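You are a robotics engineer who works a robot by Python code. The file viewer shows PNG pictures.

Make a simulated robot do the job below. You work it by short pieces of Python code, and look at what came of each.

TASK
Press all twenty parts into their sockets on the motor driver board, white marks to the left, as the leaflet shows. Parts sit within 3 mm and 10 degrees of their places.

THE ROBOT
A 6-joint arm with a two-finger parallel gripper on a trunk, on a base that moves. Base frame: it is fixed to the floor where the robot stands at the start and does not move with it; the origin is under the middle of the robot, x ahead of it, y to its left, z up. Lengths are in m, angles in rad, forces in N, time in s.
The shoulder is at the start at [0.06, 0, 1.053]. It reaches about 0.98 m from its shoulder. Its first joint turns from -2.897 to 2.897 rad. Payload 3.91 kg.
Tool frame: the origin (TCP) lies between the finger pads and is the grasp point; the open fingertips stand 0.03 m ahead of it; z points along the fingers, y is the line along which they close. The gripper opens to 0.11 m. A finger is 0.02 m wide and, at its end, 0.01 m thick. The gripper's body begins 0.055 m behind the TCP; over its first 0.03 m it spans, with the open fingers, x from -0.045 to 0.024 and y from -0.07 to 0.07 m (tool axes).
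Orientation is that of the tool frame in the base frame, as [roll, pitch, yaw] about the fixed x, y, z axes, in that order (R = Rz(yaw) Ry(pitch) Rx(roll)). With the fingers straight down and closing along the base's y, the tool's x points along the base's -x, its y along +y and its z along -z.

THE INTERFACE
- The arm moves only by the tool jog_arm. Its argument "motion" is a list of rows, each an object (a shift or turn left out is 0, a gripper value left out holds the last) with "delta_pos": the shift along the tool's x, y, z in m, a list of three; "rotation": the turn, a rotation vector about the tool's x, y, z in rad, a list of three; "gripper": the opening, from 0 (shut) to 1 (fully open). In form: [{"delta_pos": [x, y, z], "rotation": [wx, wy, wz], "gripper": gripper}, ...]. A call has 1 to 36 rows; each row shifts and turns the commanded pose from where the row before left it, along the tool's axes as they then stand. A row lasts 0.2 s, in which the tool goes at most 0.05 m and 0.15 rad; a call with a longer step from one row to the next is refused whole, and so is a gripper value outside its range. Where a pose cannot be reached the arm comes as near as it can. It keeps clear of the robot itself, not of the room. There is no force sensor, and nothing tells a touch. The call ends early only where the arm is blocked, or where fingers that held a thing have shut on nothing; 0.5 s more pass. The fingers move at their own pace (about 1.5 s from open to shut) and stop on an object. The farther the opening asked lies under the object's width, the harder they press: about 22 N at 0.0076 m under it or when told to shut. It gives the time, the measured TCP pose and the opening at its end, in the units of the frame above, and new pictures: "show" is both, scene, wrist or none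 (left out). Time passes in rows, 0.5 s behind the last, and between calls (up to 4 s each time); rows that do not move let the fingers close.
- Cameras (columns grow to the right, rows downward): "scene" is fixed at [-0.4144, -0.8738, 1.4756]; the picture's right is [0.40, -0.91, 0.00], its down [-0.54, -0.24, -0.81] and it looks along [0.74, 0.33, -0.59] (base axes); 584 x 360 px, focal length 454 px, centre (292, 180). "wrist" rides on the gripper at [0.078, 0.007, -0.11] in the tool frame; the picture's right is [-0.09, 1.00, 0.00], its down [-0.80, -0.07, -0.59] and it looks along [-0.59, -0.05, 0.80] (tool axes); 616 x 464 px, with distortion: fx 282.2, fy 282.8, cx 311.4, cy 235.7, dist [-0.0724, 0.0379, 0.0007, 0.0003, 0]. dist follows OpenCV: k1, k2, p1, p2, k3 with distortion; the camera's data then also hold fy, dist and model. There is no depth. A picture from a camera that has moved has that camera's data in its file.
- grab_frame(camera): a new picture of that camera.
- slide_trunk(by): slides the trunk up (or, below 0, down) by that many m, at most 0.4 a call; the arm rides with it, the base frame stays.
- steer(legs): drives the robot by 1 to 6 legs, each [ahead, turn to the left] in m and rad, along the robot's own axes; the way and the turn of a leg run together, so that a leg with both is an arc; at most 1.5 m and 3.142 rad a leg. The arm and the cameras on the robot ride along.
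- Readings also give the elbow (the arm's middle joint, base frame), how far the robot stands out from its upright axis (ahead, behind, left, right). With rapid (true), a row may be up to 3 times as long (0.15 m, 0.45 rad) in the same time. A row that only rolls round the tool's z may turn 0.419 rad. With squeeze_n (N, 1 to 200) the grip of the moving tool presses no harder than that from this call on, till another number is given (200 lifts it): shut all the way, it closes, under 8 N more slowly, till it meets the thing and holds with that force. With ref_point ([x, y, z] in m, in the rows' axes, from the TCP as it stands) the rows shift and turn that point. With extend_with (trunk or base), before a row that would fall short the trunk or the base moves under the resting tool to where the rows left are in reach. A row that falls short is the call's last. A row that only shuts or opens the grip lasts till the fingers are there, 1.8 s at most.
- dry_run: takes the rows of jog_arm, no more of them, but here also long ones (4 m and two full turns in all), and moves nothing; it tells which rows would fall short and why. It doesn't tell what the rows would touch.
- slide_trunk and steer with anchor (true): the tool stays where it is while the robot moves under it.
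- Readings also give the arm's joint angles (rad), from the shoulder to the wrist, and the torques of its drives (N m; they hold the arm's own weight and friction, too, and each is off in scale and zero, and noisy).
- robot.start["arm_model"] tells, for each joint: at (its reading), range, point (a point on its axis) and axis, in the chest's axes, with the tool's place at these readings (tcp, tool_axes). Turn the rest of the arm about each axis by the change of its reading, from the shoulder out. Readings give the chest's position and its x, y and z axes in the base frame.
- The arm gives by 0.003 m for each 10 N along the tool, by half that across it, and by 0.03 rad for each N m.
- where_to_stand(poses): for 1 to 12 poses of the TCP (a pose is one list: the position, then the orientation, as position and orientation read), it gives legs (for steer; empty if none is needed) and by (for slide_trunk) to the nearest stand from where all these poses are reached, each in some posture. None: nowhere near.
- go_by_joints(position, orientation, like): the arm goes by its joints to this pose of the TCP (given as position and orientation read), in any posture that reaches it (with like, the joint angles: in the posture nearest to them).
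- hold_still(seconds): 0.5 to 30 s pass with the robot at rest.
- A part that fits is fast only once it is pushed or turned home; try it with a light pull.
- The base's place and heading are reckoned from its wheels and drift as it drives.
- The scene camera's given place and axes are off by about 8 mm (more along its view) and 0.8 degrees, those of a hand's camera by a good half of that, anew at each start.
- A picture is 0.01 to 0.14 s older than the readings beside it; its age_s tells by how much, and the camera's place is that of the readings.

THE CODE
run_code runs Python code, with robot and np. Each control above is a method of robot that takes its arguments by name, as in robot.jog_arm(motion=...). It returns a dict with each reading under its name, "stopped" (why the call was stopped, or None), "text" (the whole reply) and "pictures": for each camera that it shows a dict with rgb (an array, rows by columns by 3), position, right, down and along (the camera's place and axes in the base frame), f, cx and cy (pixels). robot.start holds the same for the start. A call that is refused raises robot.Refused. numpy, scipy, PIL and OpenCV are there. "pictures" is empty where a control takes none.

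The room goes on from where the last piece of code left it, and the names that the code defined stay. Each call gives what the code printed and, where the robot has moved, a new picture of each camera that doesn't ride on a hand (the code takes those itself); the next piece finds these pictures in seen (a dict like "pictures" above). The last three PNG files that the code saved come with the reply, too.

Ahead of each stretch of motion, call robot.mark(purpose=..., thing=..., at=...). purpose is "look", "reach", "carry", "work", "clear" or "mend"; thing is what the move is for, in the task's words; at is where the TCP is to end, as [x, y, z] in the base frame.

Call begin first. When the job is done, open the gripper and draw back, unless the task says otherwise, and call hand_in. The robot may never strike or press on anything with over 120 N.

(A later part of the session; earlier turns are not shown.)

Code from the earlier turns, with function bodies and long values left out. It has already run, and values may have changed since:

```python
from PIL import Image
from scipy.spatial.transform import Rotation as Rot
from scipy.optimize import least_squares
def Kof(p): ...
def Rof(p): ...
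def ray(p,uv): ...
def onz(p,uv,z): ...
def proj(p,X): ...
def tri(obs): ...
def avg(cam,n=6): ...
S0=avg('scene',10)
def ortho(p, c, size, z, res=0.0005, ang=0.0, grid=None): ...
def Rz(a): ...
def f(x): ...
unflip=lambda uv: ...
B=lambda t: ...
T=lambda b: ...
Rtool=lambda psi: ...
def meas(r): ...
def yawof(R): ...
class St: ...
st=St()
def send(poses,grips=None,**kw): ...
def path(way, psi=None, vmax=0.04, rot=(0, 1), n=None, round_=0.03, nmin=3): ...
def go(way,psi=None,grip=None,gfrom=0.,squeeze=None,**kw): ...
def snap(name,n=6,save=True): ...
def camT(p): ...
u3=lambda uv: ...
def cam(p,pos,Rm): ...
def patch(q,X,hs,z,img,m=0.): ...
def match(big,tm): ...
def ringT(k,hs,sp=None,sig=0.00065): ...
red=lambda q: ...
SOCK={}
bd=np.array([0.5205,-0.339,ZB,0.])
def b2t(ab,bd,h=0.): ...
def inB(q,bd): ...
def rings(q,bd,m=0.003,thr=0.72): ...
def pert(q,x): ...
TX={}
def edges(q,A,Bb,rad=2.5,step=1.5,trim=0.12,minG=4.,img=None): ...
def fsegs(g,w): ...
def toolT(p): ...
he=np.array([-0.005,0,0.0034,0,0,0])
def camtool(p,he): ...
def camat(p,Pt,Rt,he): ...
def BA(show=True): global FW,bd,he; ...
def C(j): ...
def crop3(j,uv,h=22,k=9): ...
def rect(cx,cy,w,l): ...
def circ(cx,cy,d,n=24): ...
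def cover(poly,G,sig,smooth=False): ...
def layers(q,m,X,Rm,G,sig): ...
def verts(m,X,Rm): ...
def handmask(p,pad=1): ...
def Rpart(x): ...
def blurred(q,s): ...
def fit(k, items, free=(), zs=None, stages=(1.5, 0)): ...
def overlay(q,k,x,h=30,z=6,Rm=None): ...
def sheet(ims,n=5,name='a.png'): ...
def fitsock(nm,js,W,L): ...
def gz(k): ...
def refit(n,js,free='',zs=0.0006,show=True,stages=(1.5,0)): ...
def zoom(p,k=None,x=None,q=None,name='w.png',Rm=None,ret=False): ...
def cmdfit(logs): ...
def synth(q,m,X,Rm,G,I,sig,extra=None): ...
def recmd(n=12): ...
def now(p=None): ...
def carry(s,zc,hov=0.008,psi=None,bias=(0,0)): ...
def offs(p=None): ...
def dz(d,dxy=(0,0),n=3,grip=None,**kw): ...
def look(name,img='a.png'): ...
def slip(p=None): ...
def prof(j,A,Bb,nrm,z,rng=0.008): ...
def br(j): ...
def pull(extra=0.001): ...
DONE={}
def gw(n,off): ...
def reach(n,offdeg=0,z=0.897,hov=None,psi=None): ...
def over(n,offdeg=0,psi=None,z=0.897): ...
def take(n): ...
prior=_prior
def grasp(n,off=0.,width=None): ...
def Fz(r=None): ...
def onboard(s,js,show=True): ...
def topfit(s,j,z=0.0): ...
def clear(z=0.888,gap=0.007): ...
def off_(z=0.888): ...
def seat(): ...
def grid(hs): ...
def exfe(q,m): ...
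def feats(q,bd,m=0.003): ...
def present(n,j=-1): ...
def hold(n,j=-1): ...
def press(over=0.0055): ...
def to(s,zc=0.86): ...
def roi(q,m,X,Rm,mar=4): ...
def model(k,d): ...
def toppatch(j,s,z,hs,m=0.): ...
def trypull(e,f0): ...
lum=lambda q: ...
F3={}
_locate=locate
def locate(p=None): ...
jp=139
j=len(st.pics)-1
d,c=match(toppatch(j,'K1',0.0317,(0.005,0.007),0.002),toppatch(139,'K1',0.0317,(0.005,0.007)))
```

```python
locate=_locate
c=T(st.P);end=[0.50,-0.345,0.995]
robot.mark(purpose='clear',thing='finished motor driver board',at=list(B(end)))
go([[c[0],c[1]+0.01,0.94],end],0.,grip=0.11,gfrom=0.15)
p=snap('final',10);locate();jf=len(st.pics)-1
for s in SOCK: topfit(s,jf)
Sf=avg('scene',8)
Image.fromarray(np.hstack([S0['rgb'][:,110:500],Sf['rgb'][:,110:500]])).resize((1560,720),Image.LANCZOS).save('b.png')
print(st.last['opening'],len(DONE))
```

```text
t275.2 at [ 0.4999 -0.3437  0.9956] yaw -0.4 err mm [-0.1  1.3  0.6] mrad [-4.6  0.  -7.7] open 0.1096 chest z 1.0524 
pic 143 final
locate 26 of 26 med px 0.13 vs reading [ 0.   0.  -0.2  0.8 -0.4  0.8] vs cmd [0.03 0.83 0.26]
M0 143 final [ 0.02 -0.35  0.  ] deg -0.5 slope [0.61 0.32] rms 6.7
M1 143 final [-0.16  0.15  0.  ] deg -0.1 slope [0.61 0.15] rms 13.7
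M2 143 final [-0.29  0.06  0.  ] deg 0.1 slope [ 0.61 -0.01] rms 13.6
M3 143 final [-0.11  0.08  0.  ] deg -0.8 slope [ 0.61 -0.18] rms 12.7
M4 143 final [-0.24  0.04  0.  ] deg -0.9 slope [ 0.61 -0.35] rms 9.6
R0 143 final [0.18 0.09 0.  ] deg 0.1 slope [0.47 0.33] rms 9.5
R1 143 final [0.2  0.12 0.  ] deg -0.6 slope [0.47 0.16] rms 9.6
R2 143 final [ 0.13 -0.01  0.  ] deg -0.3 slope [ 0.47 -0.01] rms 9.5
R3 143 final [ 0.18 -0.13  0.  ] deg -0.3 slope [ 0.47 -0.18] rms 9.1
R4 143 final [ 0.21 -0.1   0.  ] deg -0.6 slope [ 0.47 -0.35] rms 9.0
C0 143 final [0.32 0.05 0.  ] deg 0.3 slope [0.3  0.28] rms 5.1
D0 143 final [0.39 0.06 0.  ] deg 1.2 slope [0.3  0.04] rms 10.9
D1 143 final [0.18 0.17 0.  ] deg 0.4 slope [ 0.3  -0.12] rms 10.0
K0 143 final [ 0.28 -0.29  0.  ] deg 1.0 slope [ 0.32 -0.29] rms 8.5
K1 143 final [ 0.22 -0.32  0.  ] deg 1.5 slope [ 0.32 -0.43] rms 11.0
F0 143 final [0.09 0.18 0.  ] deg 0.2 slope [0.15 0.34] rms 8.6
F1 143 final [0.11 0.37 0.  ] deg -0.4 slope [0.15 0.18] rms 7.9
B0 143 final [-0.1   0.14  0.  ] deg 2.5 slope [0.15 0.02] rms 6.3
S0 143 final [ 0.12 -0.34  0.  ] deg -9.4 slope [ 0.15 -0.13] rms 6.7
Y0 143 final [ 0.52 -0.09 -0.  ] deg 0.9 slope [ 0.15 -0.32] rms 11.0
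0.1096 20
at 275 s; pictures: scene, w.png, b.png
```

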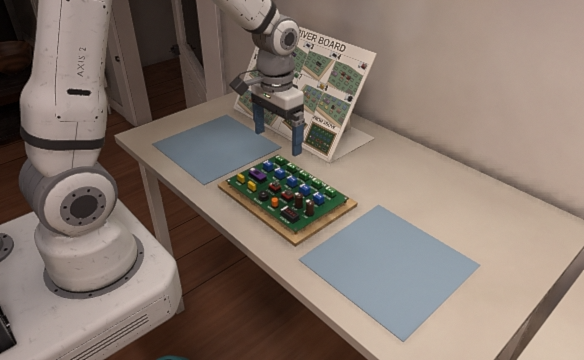

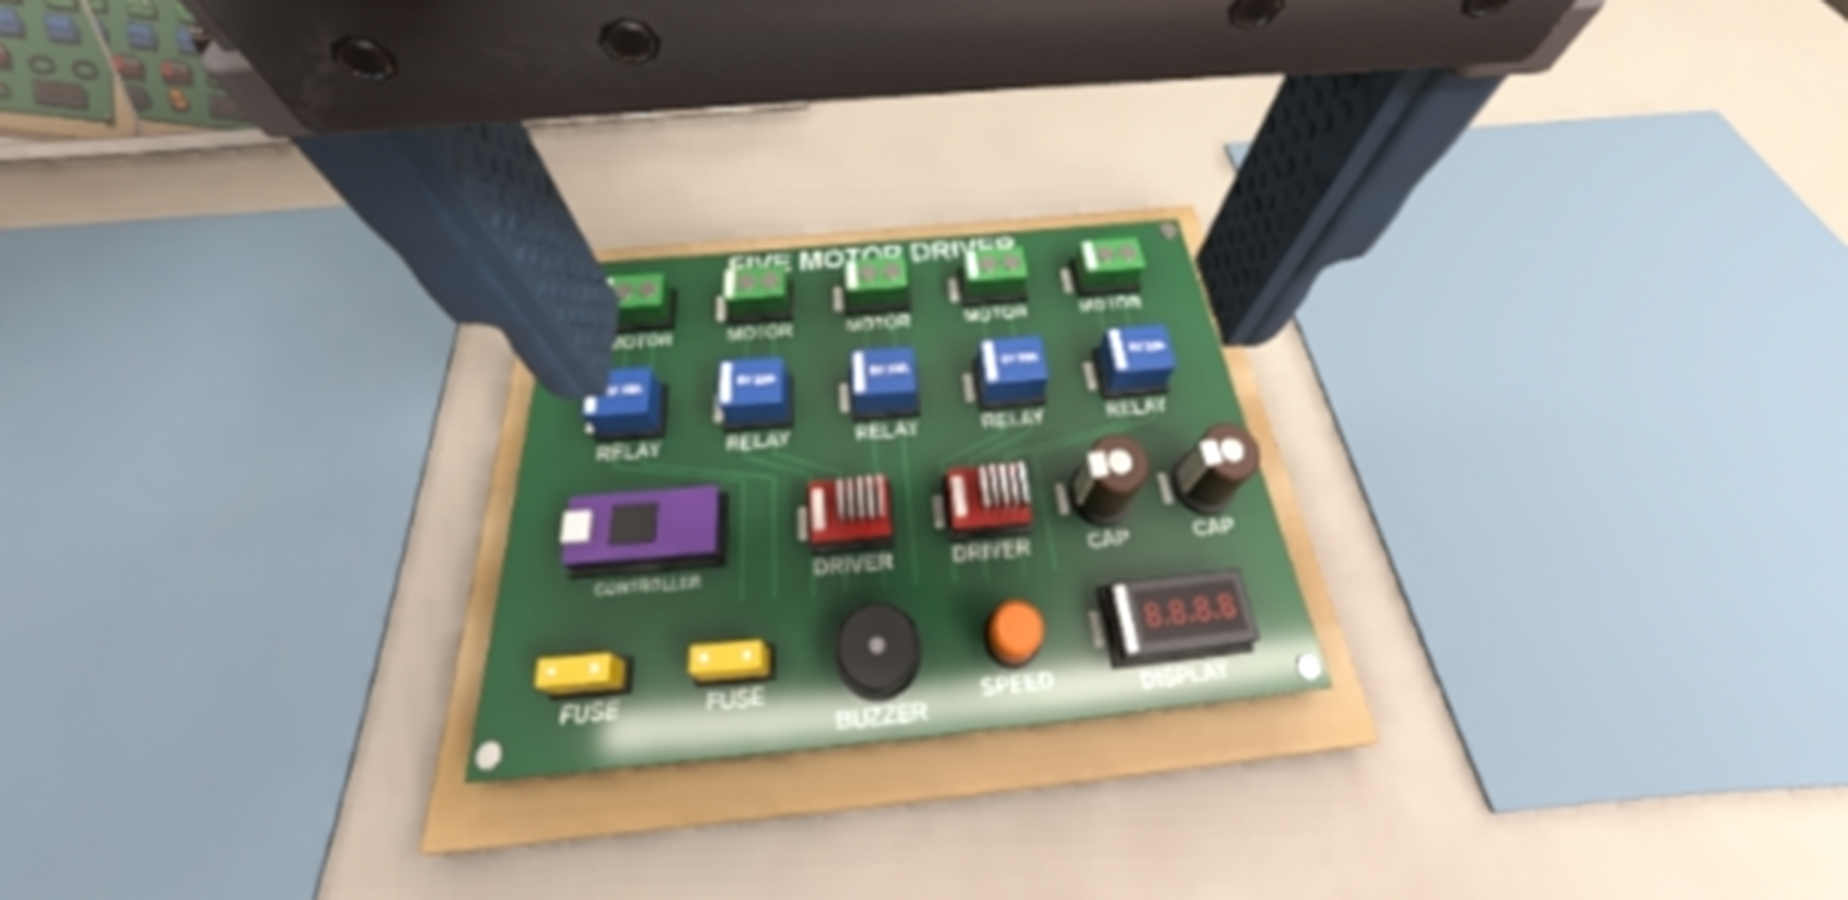

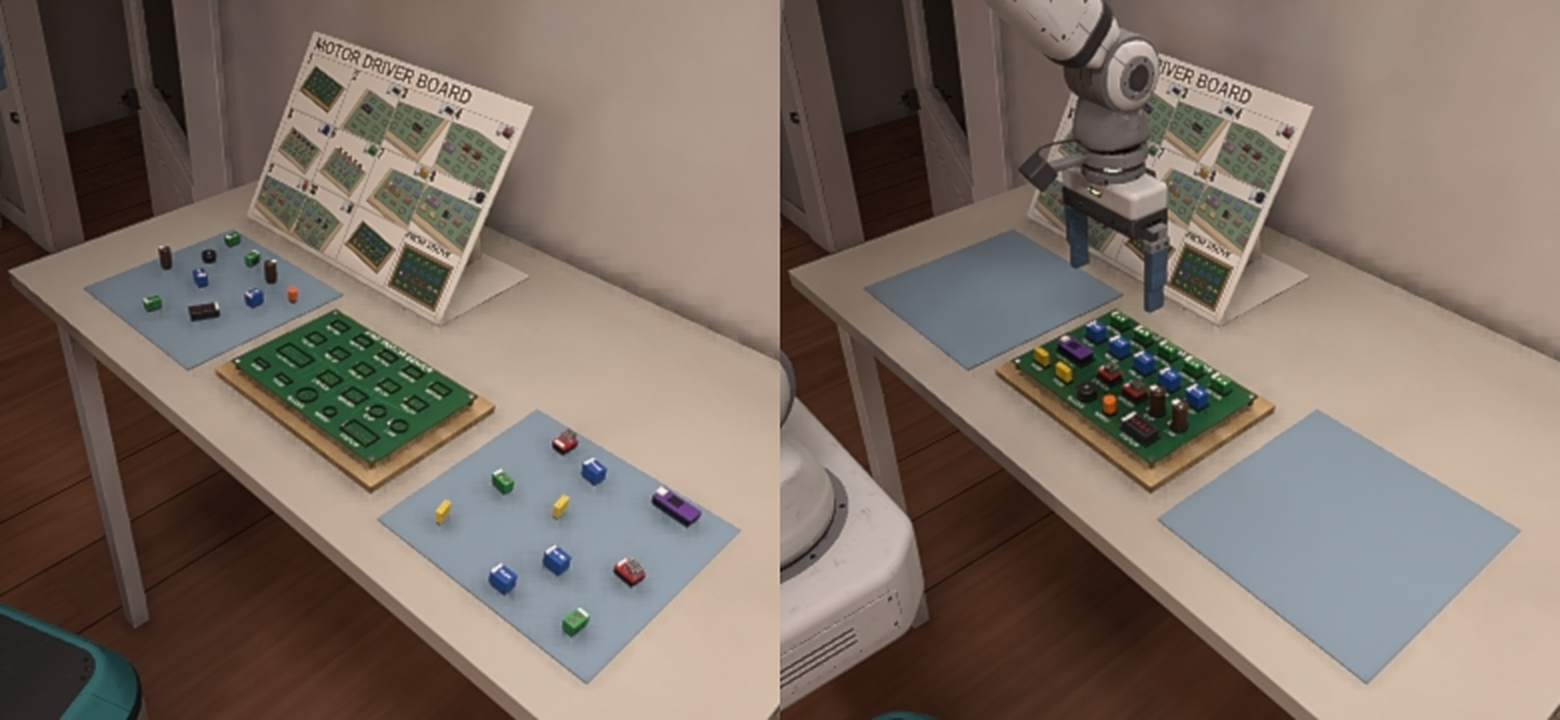

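```python
VIS=0.9
last={s:max(j for j,p in enumerate(st.pics) if p['name']=='cleared '+s) for s in SOCK}
for s in SOCK: onboard(s,[j for j in(105,110,116,119,122,125,128,131,135,142,143) if j>=last[s]])
```

```text
M0 off seat mm [-2.14 -1.22  2.46] deg -1.2 views 2 rms 10.1
M1 off seat mm [-1.44 -0.35  1.59] deg -0.6 views 3 rms 12.3
M2 off seat mm [-0.11  0.04 -0.1 ] deg -0.4 views 2 rms 12.2
M3 off seat mm [-0.09 -0.07  0.03] deg -1.2 views 4 rms 11.1
M4 off seat mm [-0.14 -0.06  0.23] deg -0.9 views 4 rms 8.1
R0 off seat mm [-0.84 -0.94  1.83] deg -0.3 views 3 rms 7.7
R1 off seat mm [-0.9  -0.51  1.86] deg -0.4 views 3 rms 9.0
R2 off seat mm [-1.31 -0.05  2.34] deg -0.8 views 2 rms 8.3
R3 off seat mm [-3.89  1.24  8.66] deg -0.3 views 1 rms 8.5
R4 off seat mm [ 0.14 -0.11  0.09] deg -0.3 views 3 rms 7.2
C0 off seat mm [ 0.03 -0.13  0.26] deg 0.1 views 7 rms 6.5
D0 off seat mm [-0.1  -0.   -0.19] deg 0.5 views 5 rms 13.0
D1 off seat mm [-0.01  0.05 -0.43] deg -0.2 views 7 rms 12.9
K0 off seat mm [ 0.11 -0.14  0.54] deg 0.8 views 3 rms 9.0
K1 off seat mm [ 0.1  -0.04  0.48] deg 0.2 views 2 rms 8.6
F0 off seat mm [-0.05  0.02  0.1 ] deg -0.2 views 7 rms 7.3
F1 off seat mm [ 0.01  0.13 -0.04] deg -1.1 views 6 rms 7.4
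B0 off seat mm [-0.08 -0.   -0.1 ] deg -0.3 views 4 rms 4.9
S0 off seat mm [-0.02 -0.15  0.27] deg 1.4 views 2 rms 8.1
Y0 off seat mm [-0.07 -0.07  0.03] deg 0.2 views 8 rms 10.4
at 275 s; pictures: none, as the robot has not moved
```

```python
for s in ['R0','R1','R2','R3','R4','M0','M1','M2','M3']: onboard(s,[j for j in(76,83,90,96,102,105,110,135,142,143) if j>=last[s]])
```

```text
R0 off seat mm [ 0.11 -0.12  0.32] deg -0.2 views 7 rms 7.2
R1 off seat mm [ 0.1  -0.13  0.27] deg -0.4 views 8 rms 8.0
R2 off seat mm [ 0.06 -0.14  0.29] deg -1.0 views 7 rms 7.6
R3 off seat mm [ 0.06 -0.1   0.25] deg 0.1 views 6 rms 7.6
R4 off seat mm [ 0.08 -0.11  0.2 ] deg -0.3 views 6 rms 7.5
M0 off seat mm [-0.09  0.03  0.18] deg -1.1 views 6 rms 8.4
M1 off seat mm [-0.23 -0.04  0.26] deg -0.6 views 7 rms 11.4
M2 off seat mm [-0.15 -0.02  0.11] deg -0.8 views 5 rms 11.7
M3 off seat mm [-0.11  0.   -0.02] deg -1.2 views 5 rms 11.4
at 275 s; pictures: none, as the robot has not moved
```

Request:
hand_in()

```text
Handed in.
```

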